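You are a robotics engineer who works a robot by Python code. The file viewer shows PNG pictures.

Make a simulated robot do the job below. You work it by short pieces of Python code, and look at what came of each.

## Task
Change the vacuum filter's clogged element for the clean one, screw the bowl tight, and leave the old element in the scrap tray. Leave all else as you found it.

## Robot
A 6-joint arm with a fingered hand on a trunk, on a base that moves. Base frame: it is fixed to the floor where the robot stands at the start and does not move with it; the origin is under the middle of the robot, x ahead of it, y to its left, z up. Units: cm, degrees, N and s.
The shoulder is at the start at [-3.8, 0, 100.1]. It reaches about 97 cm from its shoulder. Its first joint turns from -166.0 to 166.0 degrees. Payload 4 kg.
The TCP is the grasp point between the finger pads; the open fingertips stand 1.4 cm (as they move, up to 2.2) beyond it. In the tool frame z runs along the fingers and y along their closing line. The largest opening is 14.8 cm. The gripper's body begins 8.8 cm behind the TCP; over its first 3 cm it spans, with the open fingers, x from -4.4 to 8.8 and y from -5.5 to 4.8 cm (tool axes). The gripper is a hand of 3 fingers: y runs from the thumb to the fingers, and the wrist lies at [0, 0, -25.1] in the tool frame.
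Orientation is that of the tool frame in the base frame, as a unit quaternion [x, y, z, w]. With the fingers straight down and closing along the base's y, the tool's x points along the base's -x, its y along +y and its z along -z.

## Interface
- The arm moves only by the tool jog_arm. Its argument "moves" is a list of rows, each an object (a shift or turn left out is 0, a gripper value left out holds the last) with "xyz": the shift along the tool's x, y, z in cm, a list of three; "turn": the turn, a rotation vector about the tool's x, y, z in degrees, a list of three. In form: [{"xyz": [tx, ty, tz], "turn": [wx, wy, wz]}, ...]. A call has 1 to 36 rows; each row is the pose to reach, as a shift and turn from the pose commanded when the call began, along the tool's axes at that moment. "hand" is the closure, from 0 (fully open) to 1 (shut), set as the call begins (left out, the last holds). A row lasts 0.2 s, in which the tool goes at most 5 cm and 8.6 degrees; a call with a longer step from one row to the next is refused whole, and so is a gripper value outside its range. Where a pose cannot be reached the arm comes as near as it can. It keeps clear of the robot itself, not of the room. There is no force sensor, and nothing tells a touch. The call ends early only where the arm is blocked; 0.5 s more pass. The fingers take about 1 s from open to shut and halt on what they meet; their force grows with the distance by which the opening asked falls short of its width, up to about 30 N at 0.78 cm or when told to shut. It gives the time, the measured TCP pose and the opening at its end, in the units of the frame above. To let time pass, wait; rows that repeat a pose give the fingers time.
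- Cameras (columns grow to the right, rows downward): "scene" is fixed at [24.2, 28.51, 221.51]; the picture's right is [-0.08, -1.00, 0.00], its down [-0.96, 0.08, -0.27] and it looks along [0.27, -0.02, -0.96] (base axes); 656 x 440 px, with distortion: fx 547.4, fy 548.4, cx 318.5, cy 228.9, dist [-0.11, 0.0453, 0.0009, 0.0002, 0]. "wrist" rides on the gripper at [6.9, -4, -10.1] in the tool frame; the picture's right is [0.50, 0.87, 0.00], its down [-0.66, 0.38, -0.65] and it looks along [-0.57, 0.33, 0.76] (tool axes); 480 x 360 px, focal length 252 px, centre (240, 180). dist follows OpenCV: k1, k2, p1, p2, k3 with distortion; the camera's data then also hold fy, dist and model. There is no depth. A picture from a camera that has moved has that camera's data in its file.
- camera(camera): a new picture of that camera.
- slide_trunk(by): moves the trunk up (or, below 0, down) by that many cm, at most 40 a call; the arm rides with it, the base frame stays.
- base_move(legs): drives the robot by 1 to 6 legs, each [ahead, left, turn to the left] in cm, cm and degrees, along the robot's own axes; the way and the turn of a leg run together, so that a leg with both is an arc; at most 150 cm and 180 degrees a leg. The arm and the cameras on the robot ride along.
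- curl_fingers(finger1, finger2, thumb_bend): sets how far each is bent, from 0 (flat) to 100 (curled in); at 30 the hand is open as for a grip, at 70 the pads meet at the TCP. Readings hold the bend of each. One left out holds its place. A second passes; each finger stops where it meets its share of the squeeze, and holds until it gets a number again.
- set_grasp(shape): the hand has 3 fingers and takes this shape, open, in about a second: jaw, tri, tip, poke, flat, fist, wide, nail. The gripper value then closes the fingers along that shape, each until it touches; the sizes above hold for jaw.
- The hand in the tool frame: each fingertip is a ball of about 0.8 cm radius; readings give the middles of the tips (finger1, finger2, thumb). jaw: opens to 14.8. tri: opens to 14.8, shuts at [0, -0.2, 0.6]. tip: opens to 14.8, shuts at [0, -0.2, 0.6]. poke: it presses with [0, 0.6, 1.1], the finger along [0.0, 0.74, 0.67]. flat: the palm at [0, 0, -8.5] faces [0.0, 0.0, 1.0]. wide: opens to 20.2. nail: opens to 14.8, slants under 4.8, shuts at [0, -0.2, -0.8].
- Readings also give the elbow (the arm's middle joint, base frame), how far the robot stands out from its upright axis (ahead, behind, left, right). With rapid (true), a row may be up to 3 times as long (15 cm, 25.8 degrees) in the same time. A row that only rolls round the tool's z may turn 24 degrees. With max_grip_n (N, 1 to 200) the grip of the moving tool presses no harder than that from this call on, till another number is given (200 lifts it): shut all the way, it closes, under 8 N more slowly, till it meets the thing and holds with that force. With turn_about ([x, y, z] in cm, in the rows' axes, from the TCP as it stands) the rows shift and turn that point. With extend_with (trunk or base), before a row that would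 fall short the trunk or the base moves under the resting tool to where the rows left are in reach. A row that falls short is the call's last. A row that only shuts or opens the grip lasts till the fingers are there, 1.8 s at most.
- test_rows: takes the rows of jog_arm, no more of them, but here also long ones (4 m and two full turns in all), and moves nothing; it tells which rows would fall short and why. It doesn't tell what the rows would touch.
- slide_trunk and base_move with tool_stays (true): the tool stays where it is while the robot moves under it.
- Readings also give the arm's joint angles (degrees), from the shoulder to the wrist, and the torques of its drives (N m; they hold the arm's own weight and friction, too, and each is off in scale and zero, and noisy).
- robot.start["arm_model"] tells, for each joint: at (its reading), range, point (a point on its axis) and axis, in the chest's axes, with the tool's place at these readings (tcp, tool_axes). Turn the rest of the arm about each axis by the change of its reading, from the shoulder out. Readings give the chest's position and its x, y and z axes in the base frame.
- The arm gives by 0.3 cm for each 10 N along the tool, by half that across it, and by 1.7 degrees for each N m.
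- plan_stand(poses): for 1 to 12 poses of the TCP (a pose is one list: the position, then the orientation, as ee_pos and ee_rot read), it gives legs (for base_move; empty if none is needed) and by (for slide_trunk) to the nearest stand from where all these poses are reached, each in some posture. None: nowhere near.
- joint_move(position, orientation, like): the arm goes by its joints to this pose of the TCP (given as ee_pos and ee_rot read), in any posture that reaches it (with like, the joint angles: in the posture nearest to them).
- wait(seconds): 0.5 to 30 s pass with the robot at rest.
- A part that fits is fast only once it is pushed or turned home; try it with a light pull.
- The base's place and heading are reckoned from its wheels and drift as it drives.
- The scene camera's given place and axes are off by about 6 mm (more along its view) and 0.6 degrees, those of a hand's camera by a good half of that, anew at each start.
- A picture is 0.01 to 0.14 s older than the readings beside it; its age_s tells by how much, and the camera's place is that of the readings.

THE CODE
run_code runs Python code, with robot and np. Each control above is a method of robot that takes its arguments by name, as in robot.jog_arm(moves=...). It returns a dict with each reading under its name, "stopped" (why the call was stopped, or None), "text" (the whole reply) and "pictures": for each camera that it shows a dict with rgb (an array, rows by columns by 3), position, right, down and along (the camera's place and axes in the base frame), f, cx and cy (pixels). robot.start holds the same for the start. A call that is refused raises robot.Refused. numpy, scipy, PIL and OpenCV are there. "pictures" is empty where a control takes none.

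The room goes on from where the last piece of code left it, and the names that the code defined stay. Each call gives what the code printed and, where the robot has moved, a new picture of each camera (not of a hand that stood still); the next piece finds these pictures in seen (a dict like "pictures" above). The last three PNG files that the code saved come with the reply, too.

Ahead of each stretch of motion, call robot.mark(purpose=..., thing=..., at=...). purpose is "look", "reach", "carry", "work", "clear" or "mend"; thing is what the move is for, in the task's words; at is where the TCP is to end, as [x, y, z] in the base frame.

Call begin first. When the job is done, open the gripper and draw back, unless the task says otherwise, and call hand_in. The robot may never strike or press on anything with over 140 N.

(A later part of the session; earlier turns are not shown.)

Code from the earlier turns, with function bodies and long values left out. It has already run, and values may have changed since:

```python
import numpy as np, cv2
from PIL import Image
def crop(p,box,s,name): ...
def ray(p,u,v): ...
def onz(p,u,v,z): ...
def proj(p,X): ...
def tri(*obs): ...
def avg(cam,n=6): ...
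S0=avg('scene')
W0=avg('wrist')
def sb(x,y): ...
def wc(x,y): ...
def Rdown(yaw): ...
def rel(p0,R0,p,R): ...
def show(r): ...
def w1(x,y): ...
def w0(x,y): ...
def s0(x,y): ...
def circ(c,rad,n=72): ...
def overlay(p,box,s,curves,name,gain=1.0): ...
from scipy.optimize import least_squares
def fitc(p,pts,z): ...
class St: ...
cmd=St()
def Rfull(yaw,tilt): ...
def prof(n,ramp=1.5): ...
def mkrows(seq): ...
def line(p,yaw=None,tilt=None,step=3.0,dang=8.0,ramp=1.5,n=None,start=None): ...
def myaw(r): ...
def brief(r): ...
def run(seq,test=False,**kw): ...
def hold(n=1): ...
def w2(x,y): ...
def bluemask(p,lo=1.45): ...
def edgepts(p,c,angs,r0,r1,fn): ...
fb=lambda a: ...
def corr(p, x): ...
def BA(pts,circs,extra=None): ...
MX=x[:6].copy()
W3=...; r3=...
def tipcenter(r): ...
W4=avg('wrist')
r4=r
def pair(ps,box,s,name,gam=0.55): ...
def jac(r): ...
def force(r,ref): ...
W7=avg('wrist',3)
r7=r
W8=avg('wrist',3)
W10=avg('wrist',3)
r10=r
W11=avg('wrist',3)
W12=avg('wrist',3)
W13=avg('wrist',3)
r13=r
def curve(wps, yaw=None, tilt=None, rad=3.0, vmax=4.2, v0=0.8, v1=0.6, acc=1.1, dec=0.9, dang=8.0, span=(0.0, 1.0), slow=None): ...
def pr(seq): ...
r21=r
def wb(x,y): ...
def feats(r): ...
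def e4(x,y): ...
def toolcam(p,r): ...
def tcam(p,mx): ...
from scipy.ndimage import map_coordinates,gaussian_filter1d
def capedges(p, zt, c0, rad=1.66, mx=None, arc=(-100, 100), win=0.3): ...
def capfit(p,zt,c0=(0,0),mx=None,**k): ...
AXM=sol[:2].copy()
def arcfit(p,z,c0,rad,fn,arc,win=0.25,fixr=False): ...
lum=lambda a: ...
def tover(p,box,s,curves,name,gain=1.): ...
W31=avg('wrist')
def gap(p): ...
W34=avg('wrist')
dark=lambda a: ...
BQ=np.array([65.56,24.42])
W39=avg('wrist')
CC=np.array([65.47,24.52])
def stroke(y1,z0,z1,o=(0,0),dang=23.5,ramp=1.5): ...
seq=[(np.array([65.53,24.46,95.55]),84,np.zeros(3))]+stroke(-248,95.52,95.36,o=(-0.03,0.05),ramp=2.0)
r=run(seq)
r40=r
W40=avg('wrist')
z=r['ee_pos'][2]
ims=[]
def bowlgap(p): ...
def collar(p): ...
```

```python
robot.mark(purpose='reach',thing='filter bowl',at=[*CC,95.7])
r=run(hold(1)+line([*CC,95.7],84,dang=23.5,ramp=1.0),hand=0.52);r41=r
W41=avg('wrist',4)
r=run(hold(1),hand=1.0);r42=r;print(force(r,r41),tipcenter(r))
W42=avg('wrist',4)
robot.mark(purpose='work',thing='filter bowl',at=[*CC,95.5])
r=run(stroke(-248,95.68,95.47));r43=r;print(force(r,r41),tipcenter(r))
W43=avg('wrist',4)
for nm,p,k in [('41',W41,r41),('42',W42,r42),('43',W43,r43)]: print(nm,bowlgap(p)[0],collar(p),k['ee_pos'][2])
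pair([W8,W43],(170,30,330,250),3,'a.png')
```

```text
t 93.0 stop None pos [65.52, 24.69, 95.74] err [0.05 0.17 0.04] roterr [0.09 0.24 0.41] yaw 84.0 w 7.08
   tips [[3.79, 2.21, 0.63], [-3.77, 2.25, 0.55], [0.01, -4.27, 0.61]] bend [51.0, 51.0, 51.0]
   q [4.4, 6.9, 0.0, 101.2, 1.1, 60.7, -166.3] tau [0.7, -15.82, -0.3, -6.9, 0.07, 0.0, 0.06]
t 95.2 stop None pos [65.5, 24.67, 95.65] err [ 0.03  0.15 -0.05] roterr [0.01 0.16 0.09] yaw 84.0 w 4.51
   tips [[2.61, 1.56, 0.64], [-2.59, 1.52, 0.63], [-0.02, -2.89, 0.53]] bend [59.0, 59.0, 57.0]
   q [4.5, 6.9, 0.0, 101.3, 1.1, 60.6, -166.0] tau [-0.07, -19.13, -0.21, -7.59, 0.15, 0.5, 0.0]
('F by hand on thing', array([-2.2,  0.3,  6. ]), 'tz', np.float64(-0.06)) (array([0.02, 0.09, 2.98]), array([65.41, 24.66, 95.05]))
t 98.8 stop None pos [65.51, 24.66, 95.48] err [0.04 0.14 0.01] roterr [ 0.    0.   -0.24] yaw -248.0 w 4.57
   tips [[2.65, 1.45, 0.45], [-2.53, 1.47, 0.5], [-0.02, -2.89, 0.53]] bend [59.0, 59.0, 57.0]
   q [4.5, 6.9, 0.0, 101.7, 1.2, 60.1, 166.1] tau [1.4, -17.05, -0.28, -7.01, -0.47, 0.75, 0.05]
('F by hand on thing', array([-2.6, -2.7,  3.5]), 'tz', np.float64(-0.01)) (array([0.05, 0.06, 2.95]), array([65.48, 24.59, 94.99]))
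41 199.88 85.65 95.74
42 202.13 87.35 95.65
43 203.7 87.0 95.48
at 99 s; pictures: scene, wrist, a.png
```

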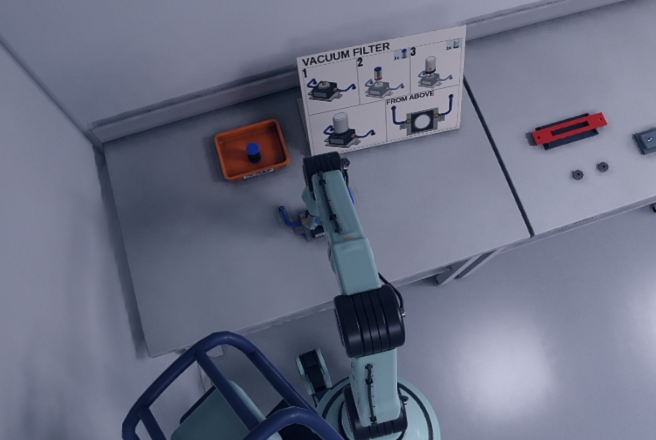

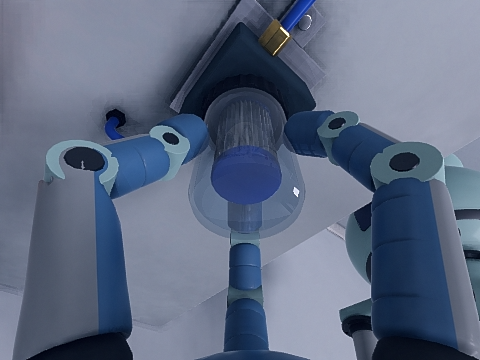

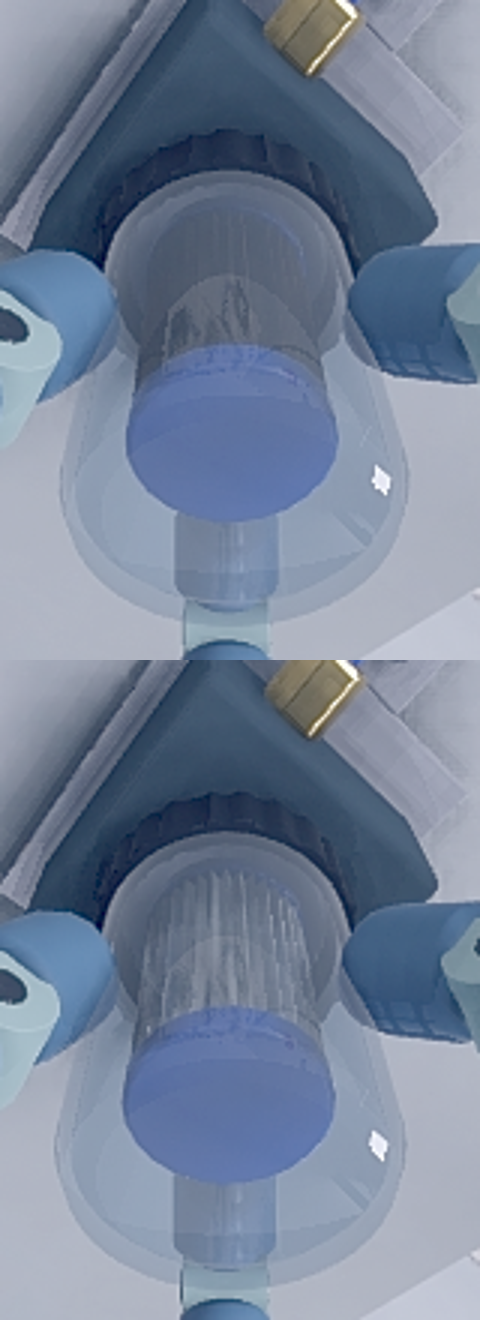

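```python
CC=np.array([65.48,24.53])
robot.mark(purpose='reach',thing='filter bowl',at=[*CC,95.5])
r=run(hold(1)+line([*CC,95.5],84,dang=23.5,ramp=1.0),hand=0.52);r44=r
W44=avg('wrist',4)
r=run(hold(1),hand=1.0);r45=r;print(force(r,r44),tipcenter(r))
W45=avg('wrist',4)
robot.mark(purpose='work',thing='filter bowl',at=[*CC,95.2])
r=run(stroke(-186,95.42,95.27));print(force(r,r44))
if abs(r['joint torques'][6])<0.25 and not r['stopped']:
    r=run(stroke(-248,95.27,95.23,dang=18));print(force(r,r44))
r46=r
W46=avg('wrist',4)
for nm,p,k in [('44',W44,r44),('45',W45,r45),('46',W46,r46)]: print(nm,bowlgap(p)[0],collar(p),k['ee_pos'][2])
pair([W4,W46],(170,30,330,250),3,'a.png')
```

```text
t 103.7 stop None pos [65.41, 24.6, 95.58] err [-0.07  0.07  0.08] roterr [-0.01 -0.16  0.09] yaw 84.0 w 7.1
   tips [[3.7, 2.16, 0.64], [-3.73, 2.18, 0.57], [-0.01, -4.26, 0.5]] bend [51.0, 51.0, 50.0]
   q [4.5, 6.7, 0.0, 101.8, 1.0, 60.0, -166.1] tau [-0.09, -16.43, -0.22, -6.64, -0.09, -0.02, 0.02]
t 105.2 stop None pos [65.38, 24.65, 95.55] err [-0.1   0.12  0.05] roterr [ 0.08 -0.09 -0.  ] yaw 84.0 w 4.6
   tips [[2.6, 1.5, 0.6], [-2.45, 1.5, 0.55], [0.05, -3.01, 0.48]] bend [58.0, 59.0, 57.0]
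   q [4.4, 6.8, 0.0, 101.8, 1.0, 60.1, -165.9] tau [0.14, -16.22, -0.24, -7.01, -0.01, -0.07, 0.04]
('F by hand on thing', array([0.3, 0.3, 0.2]), 'tz', np.float64(0.02)) (array([ 0.08, -0.05,  2.96]), array([65.42, 24.57, 95.01]))
t 108.7 stop None pos [65.43, 24.54, 95.41] err [-0.05  0.01  0.14] roterr [0.12 0.11 0.27] yaw -186.0 w 4.61
   tips [[2.51, 1.5, 0.57], [-2.45, 1.5, 0.55], [0.05, -3.01, 0.48]] bend [59.0, 59.0, 57.0]
   q [4.5, 7.1, 0.0, 101.7, 1.0, 60.0, 103.9] tau [0.22, -14.3, -0.35, -5.72, 0.04, -0.08, 0.01]
('F by hand on thing', array([ 0.3,  0.4, -3.9]), 'tz', np.float64(-0.01))
t 110.1 stop None pos [65.43, 24.57, 95.4] err [-0.05  0.04  0.17] roterr [0.16 0.03 0.02] yaw -248.0 w 4.61
   tips [[2.51, 1.5, 0.57], [-2.45, 1.5, 0.55], [0.05, -3.01, 0.48]] bend [59.0, 59.0, 57.0]
   q [4.5, 7.0, 0.0, 101.8, 1.1, 59.9, 166.0] tau [0.1, -16.68, -0.17, -6.73, -0.11, -0.05, 0.06]
('F by hand on thing', array([ 0.1, -0.1,  0.3]), 'tz', np.float64(0.04))
44 202.13 85.55 95.58
45 201.93 85.45 95.55
46 205.5 86.5 95.4
at 110 s; pictures: scene, wrist, a.png
```

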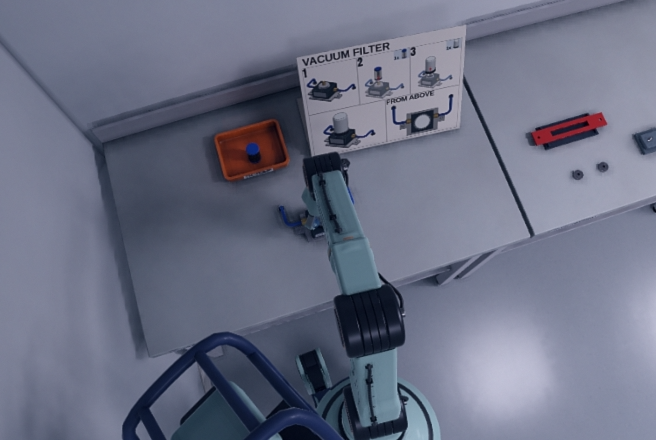

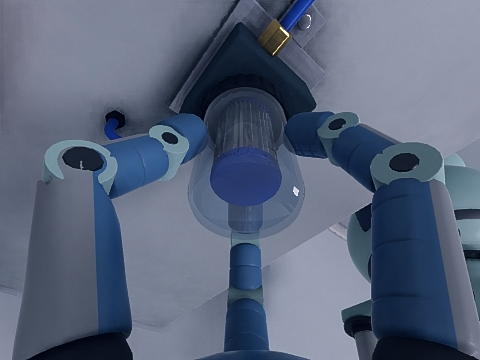

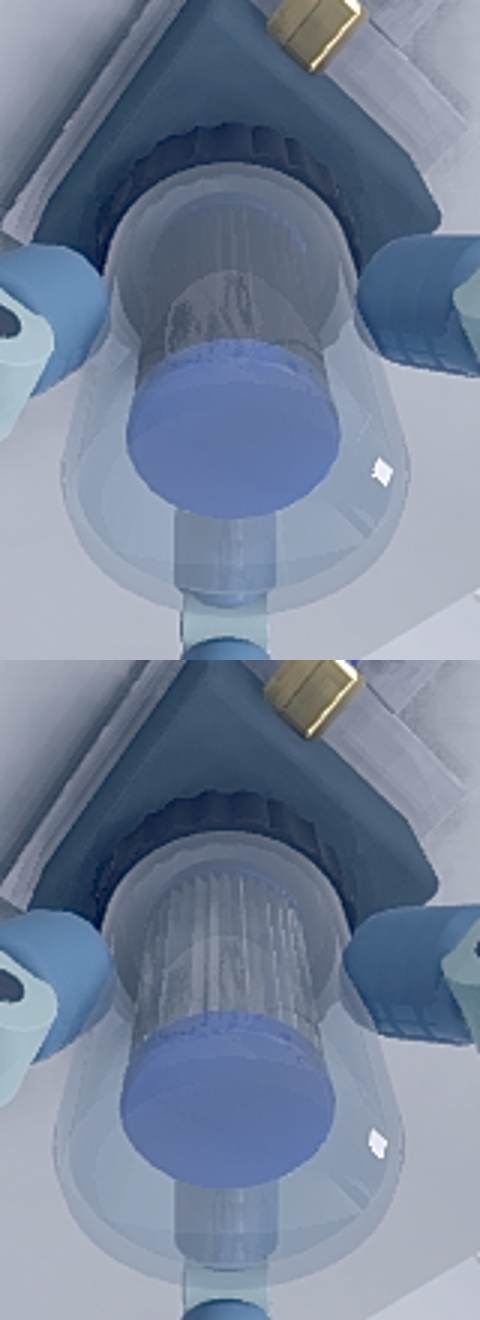

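```python
robot.mark(purpose='reach',thing='filter bowl',at=[*CC,95.3])
r=run(hold(1)+line([*CC,95.3],12,dang=23.5,ramp=1.0),hand=0.52);r47=r
r=run(hold(1),hand=1.0);r48=r;print(force(r,r47),tipcenter(r))
W48=avg('wrist',4)
robot.mark(purpose='work',thing='filter bowl',at=[*CC,95.15])
steps=[]
for d in (75,40,35,30):
    z0=cmd.p[2]
    r=run(stroke(cmd.yaw-d,z0-0.02,z0-0.02-d/360*0.2,dang=16 if d>50 else 11,ramp=1.0));print(force(r,r47))
    steps.append((cmd.yaw,avg('wrist',3),r))
    if abs(r['joint torques'][6])>0.2 or r['stopped']: break
pair([W48]+[s[1] for s in steps],(180,60,320,110),6,'a.png')
```

```text
t 114.2 stop None pos [65.48, 24.5, 95.37] err [ 0.   -0.03  0.07] roterr [ 0.24 -0.09  0.29] yaw 12.0 w 7.1
   tips [[3.84, 2.21, 0.69], [-3.71, 2.2, 0.61], [0.04, -4.46, 0.66]] bend [51.0, 51.0, 51.0]
   q [4.6, 7.0, 0.0, 101.8, 1.3, 59.8, -94.5] tau [0.57, -15.53, -0.16, -7.01, 0.0, 0.04, 0.08]
t 115.8 stop None pos [65.51, 24.58, 95.26] err [ 0.03  0.05 -0.04] roterr [ 0.01 -0.11  0.17] yaw 12.0 w 4.48
   tips [[2.82, 1.43, 0.52], [-2.62, 1.57, 0.52], [-0.01, -2.82, 0.48]] bend [58.0, 58.0, 59.0]
   q [4.6, 7.1, 0.0, 101.9, 1.1, 59.6, -94.3] tau [-0.92, -16.49, -0.31, -7.55, 0.51, 0.24, 0.09]
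('F by hand on thing', array([-1.1,  2.4,  2.3]), 'tz', np.float64(0.01)) (array([0.07, 0.2 , 3.02]), array([65.4 , 24.76, 94.75]))
t 117.5 stop None pos [65.59, 24.47, 95.26] err [ 0.11 -0.06  0.02] roterr [-0.11  0.47  0.17] yaw -63.0 w 4.45
   tips [[2.87, 1.34, 0.54], [-2.57, 1.53, 0.55], [-0.04, -2.78, 0.66]] bend [58.0, 59.0, 58.0]
   q [4.4, 7.3, 0.0, 101.6, 0.8, 60.2, -18.9] tau [-0.36, -17.89, -0.23, -9.09, 0.67, -0.85, 0.2]
('F by hand on thing', array([2.9, 3.4, 3.5]), 'tz', np.float64(0.12))
t 119.2 stop None pos [65.43, 24.59, 95.06] err [-0.05  0.06 -0.14] roterr [0.11 0.23 1.39] yaw -103.0 w 4.31
   tips [[2.95, 0.5, 0.43], [-1.97, 2.29, 0.39], [-0.04, -2.78, 0.66]] bend [59.0, 59.0, 59.0]
   q [4.5, 7.2, 0.0, 101.8, 1.1, 60.0, 19.5] tau [0.69, -17.74, -0.21, -10.19, 1.02, -1.43, 1.0]
('F by hand on thing', array([5.2, 4.7, 3.4]), 'tz', np.float64(0.92))
at 119 s; pictures: scene, wrist, a.png
```

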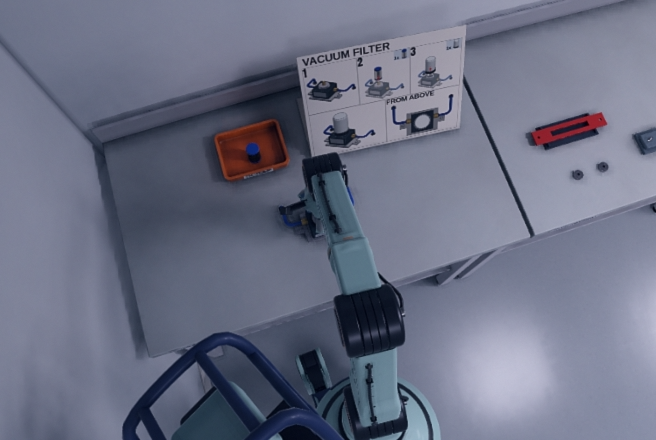

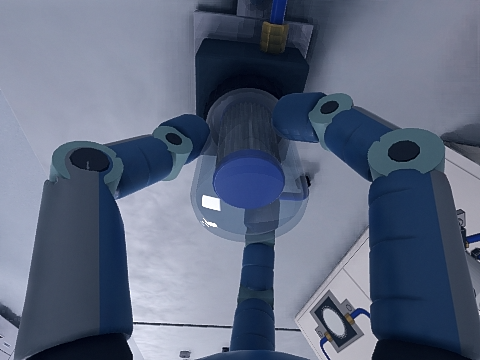

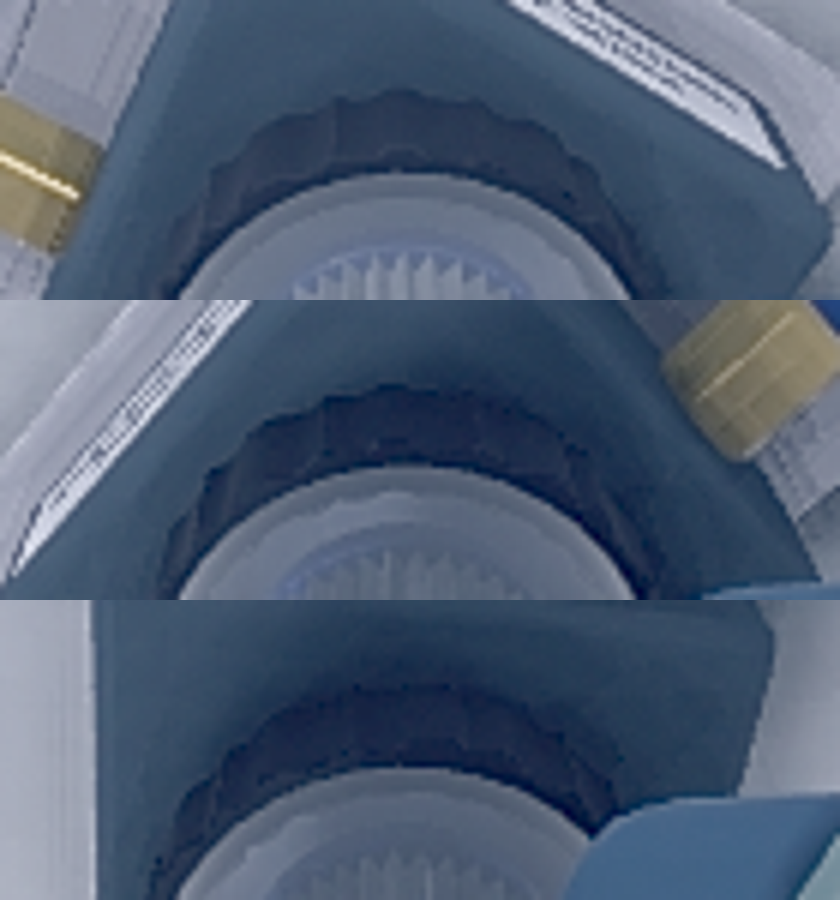

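```python
def unwrap(p,r,zs=(89.5,91.4),rad=2.8,half=75):
    q=corr(p,MX);az=np.degrees(np.arctan2(*(q['position'][:2]-AXM)[::-1]))
    return q,az
def strip(p,az0,half=80,rad=2.8,ctr=None):
    q=corr(p,MX);A=np.radians(np.arange(az0-half,az0+half,0.15));Z=np.arange(91.6,88.8,-0.015);AA,ZZ=np.meshgrid(A,Z);c=AXM if ctr is None else ctr
    uv=proj(q,np.stack([c[0]+rad*np.cos(AA.ravel()),c[1]+rad*np.sin(AA.ravel()),ZZ.ravel()],1))
    g=map_coordinates(p['f32'],[uv[:,1],uv[:,0]],order=3).reshape(AA.shape);return np.clip((g-8)*5,0,255).astype(np.uint8)
def avgf(n=24):
    ps=[robot.camera(camera='wrist')['pictures']['wrist'] for i in range(n)];p=dict(ps[-1]);m=np.mean([q['rgb'].astype(float) for q in ps],0)
    p['rgb']=m.round().astype(np.uint8);p['f32']=m.mean(2);return p
T0=avgf()
r=run(line(cmd.p,cmd.yaw-10,n=3,ramp=0));r49=r;print(force(r,r47))
T1=avgf()
az=unwrap(T0,r)[1]-5
Image.fromarray(np.vstack([strip(T0,az),strip(T1,az)])).save('a.png')
pair([T0,T1],(180,60,320,120),7,'b.png',0.45)
```

```text
t 120.3 stop None pos [65.21, 24.62, 95.07] err [-0.27  0.09 -0.13] roterr [-0.09  0.35  2.06] yaw -113.0 w 4.31
   tips [[3.16, 0.22, 0.46], [-1.74, 2.43, 0.36], [0.0, -2.74, 0.58]] bend [59.0, 60.0, 59.0]
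   q [4.4, 7.2, 0.0, 102.0, 0.8, 60.0, 29.1] tau [0.34, -17.57, -0.3, -10.47, 1.12, -1.65, 1.23]
('F by hand on thing', array([6. , 5.4, 3.1]), 'tz', np.float64(1.15))
at 120 s; pictures: scene, wrist, a.png, b.png
```

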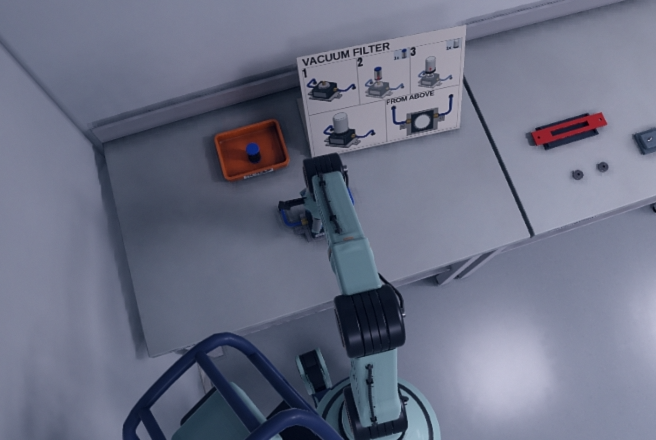

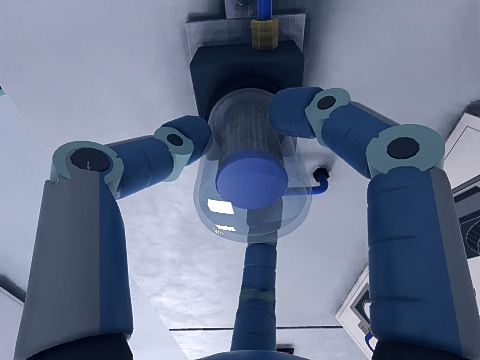

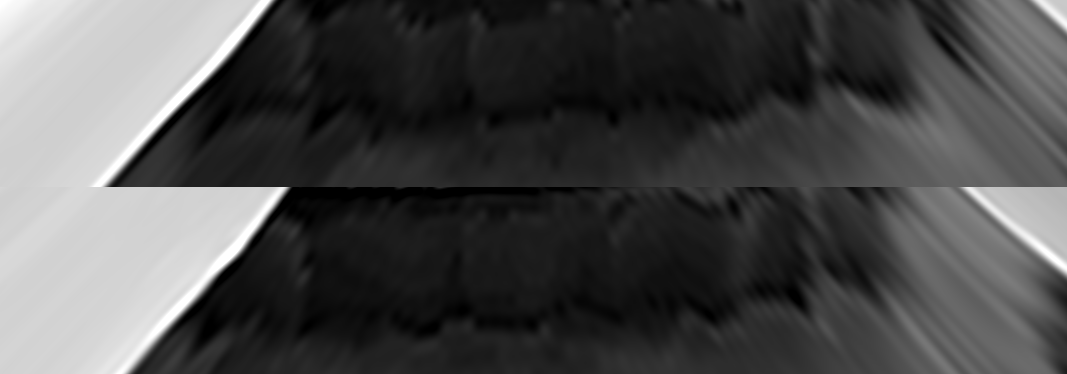

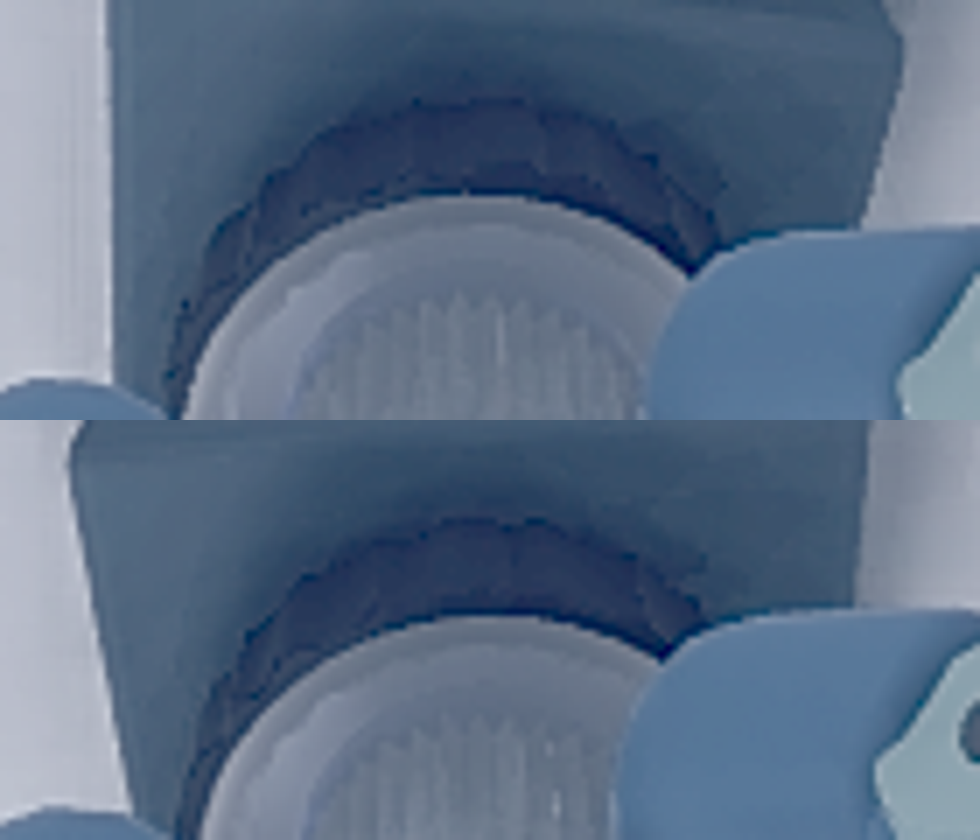

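```python
robot.mark(purpose='clear',thing='filter bowl',at=[*cmd.p])
r=run(hold(1),hand=0.4);r50=r
W50=avg('wrist',8)
def bowlh(p,k):
    # collar top and bowl rim against the element's top, all on the common axis
    z=k['ee_pos'][2];c=capfit(p,z-96.58)[0];q=tcam(p,MX);v=collar(p)
    zs=np.arange(90.0,92.5,0.01);d=np.array([np.cos(np.radians(-30)),np.sin(np.radians(-30))])
    vv=proj(q,np.array([[*(c[:2]+2.5*d),z-h] for h in zs]))[:,1]
    return c.round(2),v,round(float(np.interp(v,vv,zs)),2)
for nm,p,k in [('start',W3,r3),('start g',W4,r4),('332',W7,r7),('664',W10,r10),('996',W13,r13),('s1',W41,r41),('s2',W44,r44),('s3',W46,r46),('now',W50,r50)]: print(nm,bowlh(p,k))
a=[np.array(Image.fromarray((255*(p['rgb']/255.)**.55).astype(np.uint8)).crop((170,40,330,250)).resize((640,840),Image.BICUBIC)) for p in (W3,W50)]
Image.fromarray(np.hstack(a)).save('a.png')
```

```text
t 121.5 stop None pos [65.54, 24.56, 95.27] err [0.06 0.03 0.07] roterr [0.03 0.16 0.16] yaw -113.0 w 8.88
   tips [[4.55, 2.49, 0.63], [-4.48, 2.72, 0.63], [0.02, -5.32, 0.61]] bend [46.0, 46.0, 46.0]
   q [4.5, 7.2, 0.0, 101.7, 1.0, 60.0, 30.9] tau [0.37, -16.54, -0.32, -6.55, 0.03, 0.05, 0.01]
start (array([0.23, 0.03, 1.62]), 84.3, 91.65)
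start g (array([0.27, 0.07, 1.63]), 83.55, 91.55)
332 (array([0.09, 0.13, 1.64]), 85.35, 91.55)
664 (array([0.05, 0.13, 1.66]), 84.45, 91.62)
996 (array([0.16, 0.14, 1.65]), 84.45, 91.87)
s1 (array([0.04, 0.12, 1.65]), 85.65, 91.67)
s2 (array([-0.01,  0.03,  1.65]), 85.55, 91.51)
s3 (array([-0.02,  0.14,  1.66]), 86.5, 91.3)
now (array([-0.02,  0.07,  1.66]), 86.95, 91.32)
at 122 s; pictures: scene, wrist, a.png
```

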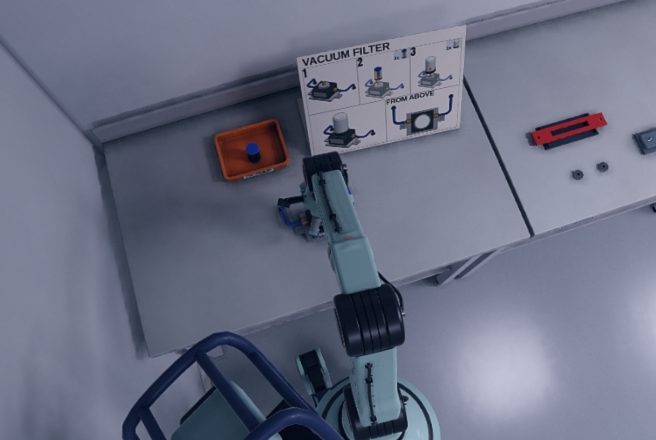

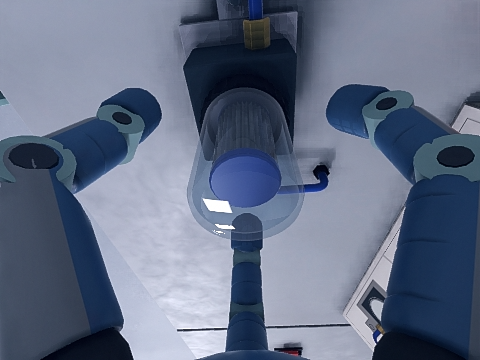

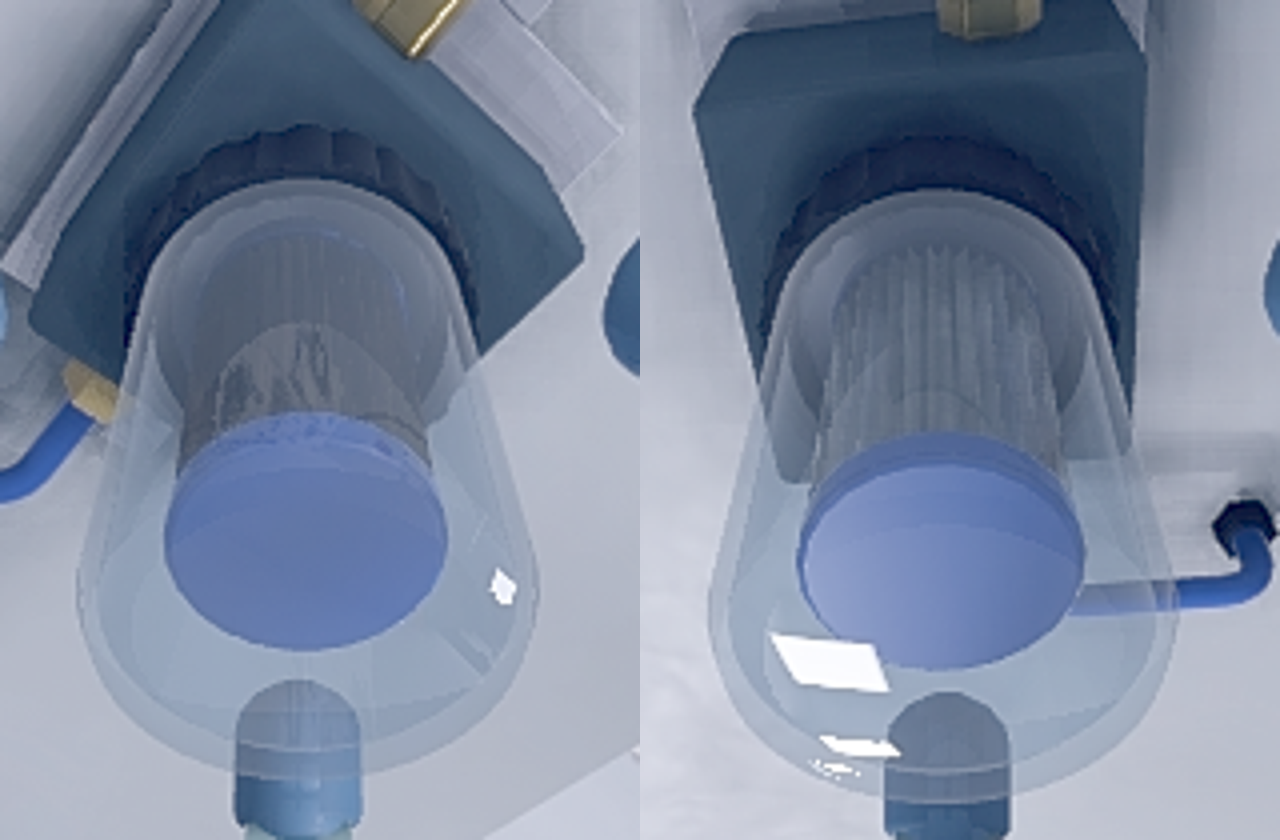

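```python
def rimpts(p,zt,c,rad=2.47):
    q=tcam(p,MX);a_=p['rgb'].astype(float);g=a_.mean(2);out=[]
    for a in np.radians(np.r_[np.arange(-80,-17,4),np.arange(18,81,4)]+150):
        rr=np.arange(rad-.16,rad+.2,0.005);uv=proj(q,np.stack([c[0]+rr*np.cos(a),c[1]+rr*np.sin(a),np.full(len(rr),zt)],1))
        s=map_coordinates(g,[uv[:,1],uv[:,0]],order=1);d=np.gradient(gaussian_filter1d(s,5));out.append(uv[d.argmax()])
    return np.array(out)
outs=[]
for nm,p,k,h0 in [('start',W3,r3,97.83),('332',W7,r7,98.0),('664',W10,r10,98.2),('996',W13,r13,98.4),('s1',W41,r41,98.25),('s2',W44,r44,98.05),('s3',W46,r46,97.9),('now',W50,r50,97.83)]:
    q=tcam(p,MX);zt=k['ee_pos'][2]-96.58
    for it in range(3):
        c,_,e=capfit(p,zt);zt=zt+(1.655-c[2])*8.3/1.655*0.0
    h=h0
    for it in range(3):
        uv=rimpts(p,zt-(h-96.58),c[:2])
        f=least_squares(lambda x:[np.linalg.norm(onz(q,u,v,zt-(x[0]-96.58))[:2]-c[:2]-x[1]*np.array([.5,.866]))-2.47 for u,v in uv],[h,0],loss='soft_l1',f_scale=.015);h=f.x[0]
    print(nm,'rim height',f.x.round(3),'res',np.median(abs(f.fun)).round(3),'el r',c.round(3))
    if nm in('start','now'):
        im=np.array(Image.fromarray(p['rgb']).crop((175,150,320,250)).resize((1015,700),Image.BICUBIC))
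        for u,v in uv: cv2.circle(im,(int((u+.5-175)*7),int((v+.5-150)*7)),2,(255,255,0),-1)
        outs.append(im)
Image.fromarray(np.vstack(outs)).save('a.png')
```

```text
start rim height [ 9.7915e+01 -3.0000e-03] res 0.032 el r [0.226 0.027 1.619]
332 rim height [ 9.8115e+01 -6.0000e-03] res 0.024 el r [0.093 0.132 1.641]
664 rim height [ 9.8279e+01 -1.0000e-02] res 0.021 el r [0.054 0.134 1.659]
996 rim height [ 9.839e+01 -8.000e-03] res 0.031 el r [0.16  0.142 1.654]
s1 rim height [ 9.832e+01 -1.700e-02] res 0.029 el r [0.042 0.123 1.654]
s2 rim height [ 9.8184e+01 -1.4000e-02] res 0.023 el r [-0.006  0.031  1.652]
s3 rim height [ 9.8059e+01 -1.1000e-02] res 0.023 el r [-0.015  0.14   1.664]
now rim height [9.8004e+01 2.4000e-02] res 0.017 el r [-0.018  0.073  1.659]
at 122 s; pictures: a.png
```

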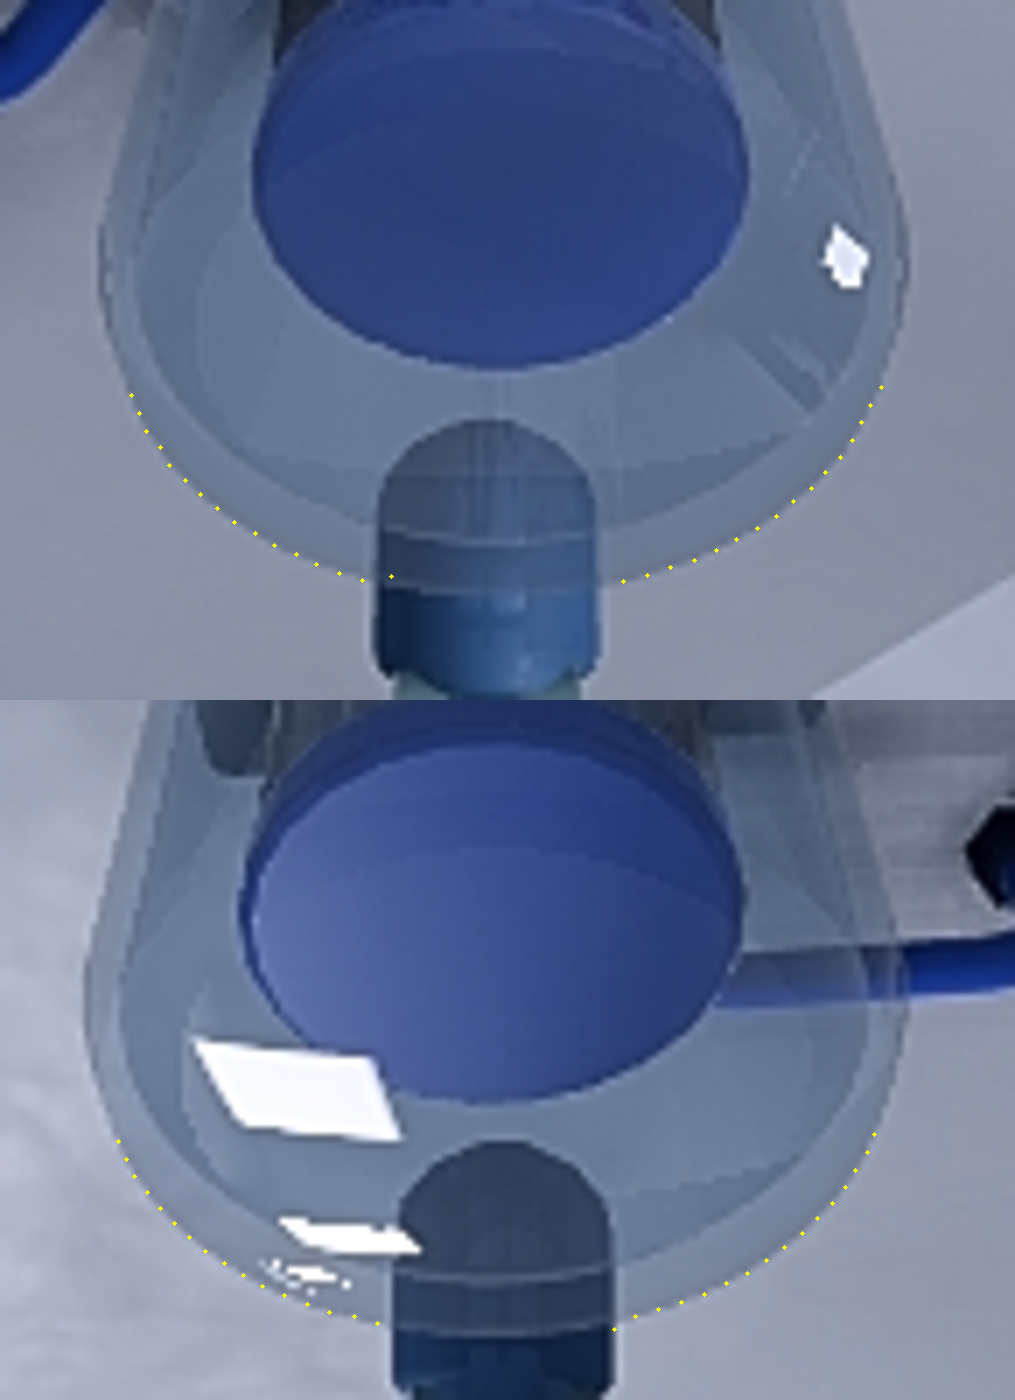

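```python
for nm,p,k,h0 in [('start',W3,r3,97.95),('332',W7,r7,98.1),('664',W10,r10,98.3),('996',W13,r13,98.4),('s1',W41,r41,98.3),('s2',W44,r44,98.2),('s3',W46,r46,98.05),('now',W50,r50,98.0)]:
    q=tcam(p,MX);zt=k['ee_pos'][2]-96.58
    for it in range(4):
        c,_,e=capfit(p,zt);zt=zt+(1.655-c[2])*8.9/1.655
    c=capfit(p,zt)[0];h=h0
    for it in range(3):
        uv=rimpts(p,zt-(h-96.58),c[:2])
        f=least_squares(lambda x:[np.linalg.norm(onz(q,u,v,zt-(x[0]-96.58))[:2]-c[:2]-x[1]*np.array([.5,.866]))-2.47 for u,v in uv],[h,0],loss='soft_l1',f_scale=.015);h=f.x[0]
    print(nm,round(h,3))
seq=curve([[*CC,107.0],[56.0,8.0,113.0]],rad=4.5,v0=0.9,v1=0.9);pr(seq)
t=run(seq,test=True)
```

```text
start 97.998
332 98.147
664 98.269
996 98.392
s1 98.322
s2 98.186
s3 98.04
now 97.993
[[65.5, 24.5, 96.6, -113.0], [65.5, 24.5, 99.1, -113.0], [65.5, 24.5, 102.7, -113.0], [64.8, 23.3, 106.6, -113.0], [63.0, 20.2, 108.6, -113.0], [61.0, 16.8, 109.8, -113.0], [59.2, 13.5, 111.0, -113.0], [57.7, 10.9, 111.9, -113.0], [56.6, 9.1, 112.6, -113.0], [56.0, 8.0, 113.0, -113.0]]
10 every row is in reach
fingertips at the last pose, as now bent (base frame): [[60.1, 11.3, 112.4], [56.7, 2.8, 112.4], [51.1, 10.1, 112.4]]
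at 122 s; pictures: scene, wrist
```

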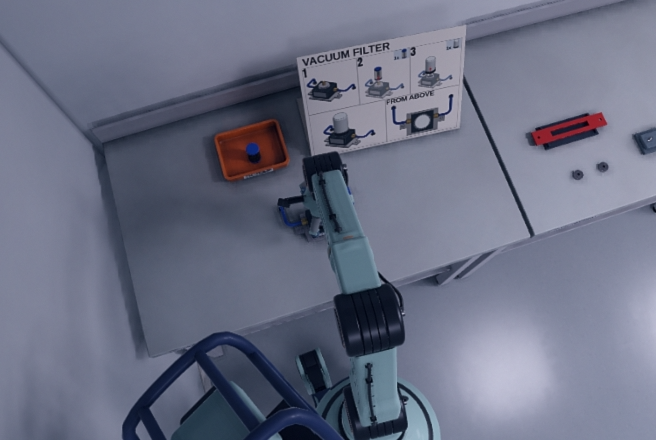

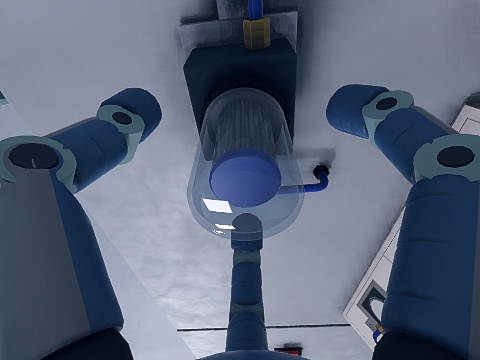

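```python
robot.mark(purpose='clear',thing='filter bowl',at=[56.0,8.0,113.0])
r=run(seq,hand=0.0)
SF=avg('scene')
a=[np.array(Image.fromarray(p['rgb']).crop((190,100,370,300)).resize((720,800),Image.BICUBIC)) for p in (S0,SF)]
Image.fromarray(np.hstack(a)).save('a.png')
```

```text
t 124.0 stop None pos [56.06, 8.13, 112.94] err [ 0.06  0.13 -0.06] roterr [0.1  0.06 0.16] yaw -113.0 w 14.68
   tips [[7.14, 3.99, 0.68], [-7.09, 4.06, 0.64], [-0.01, -8.19, 0.59]] bend [30.0, 30.0, 30.0]
   q [33.5, -10.2, 0.0, 95.8, 6.3, 85.1, 2.2] tau [0.41, -10.08, -0.34, -7.42, -0.02, 0.13, 0.04]
at 124 s; pictures: scene, wrist, a.png
```

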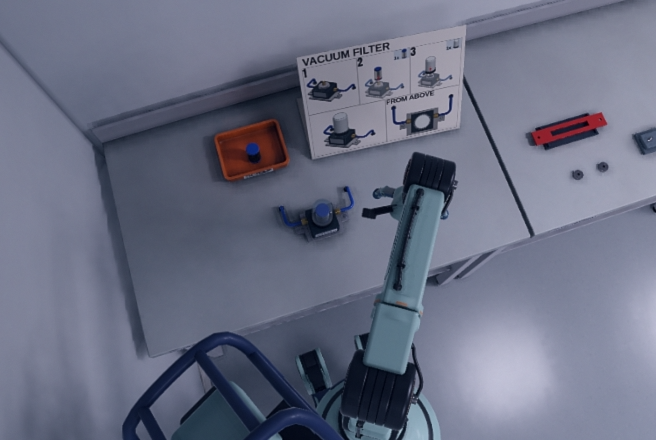

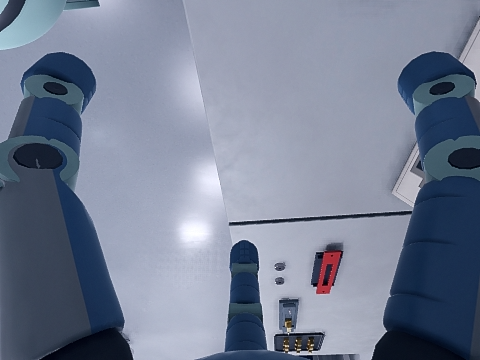

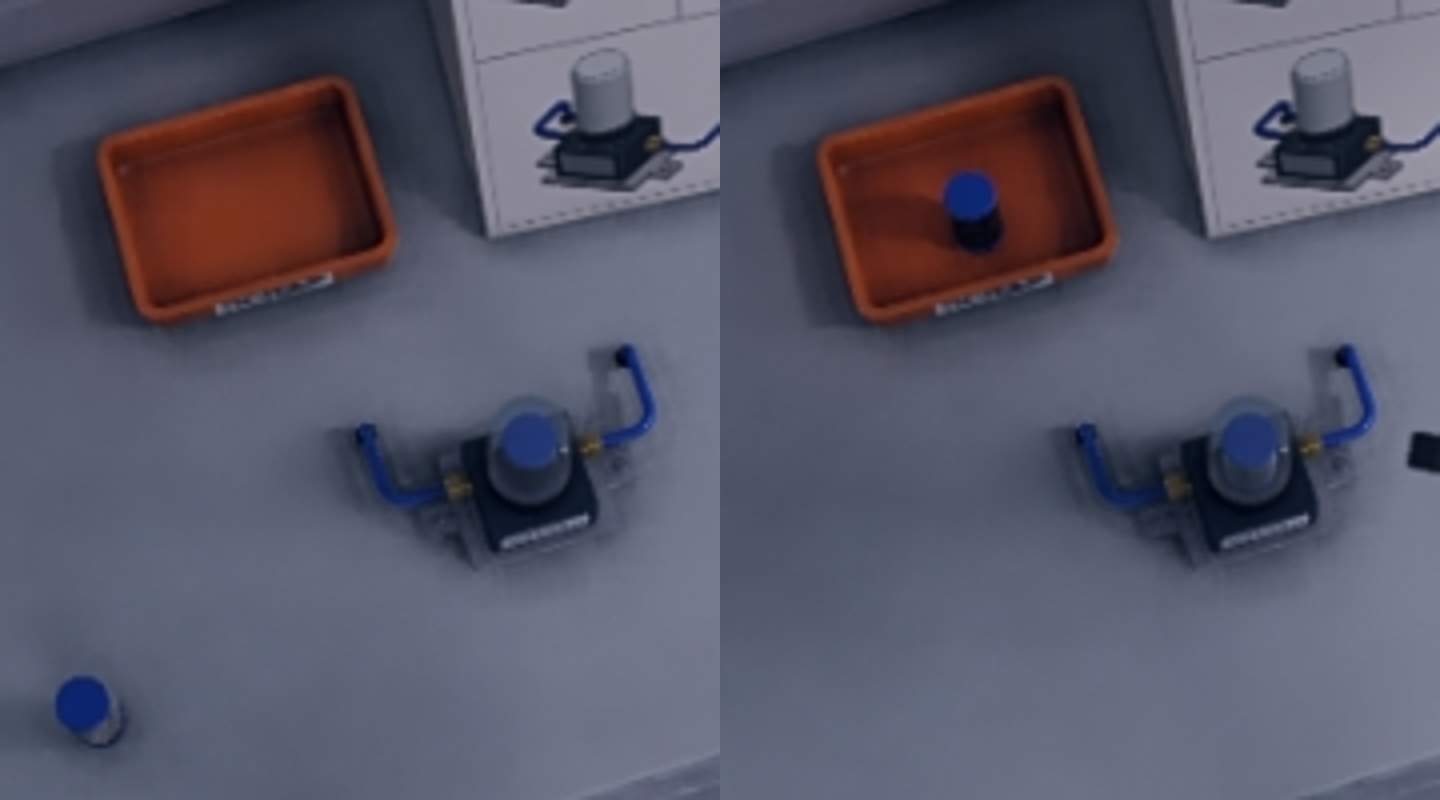

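Request:
hand_in()

```text
Handed in.
```

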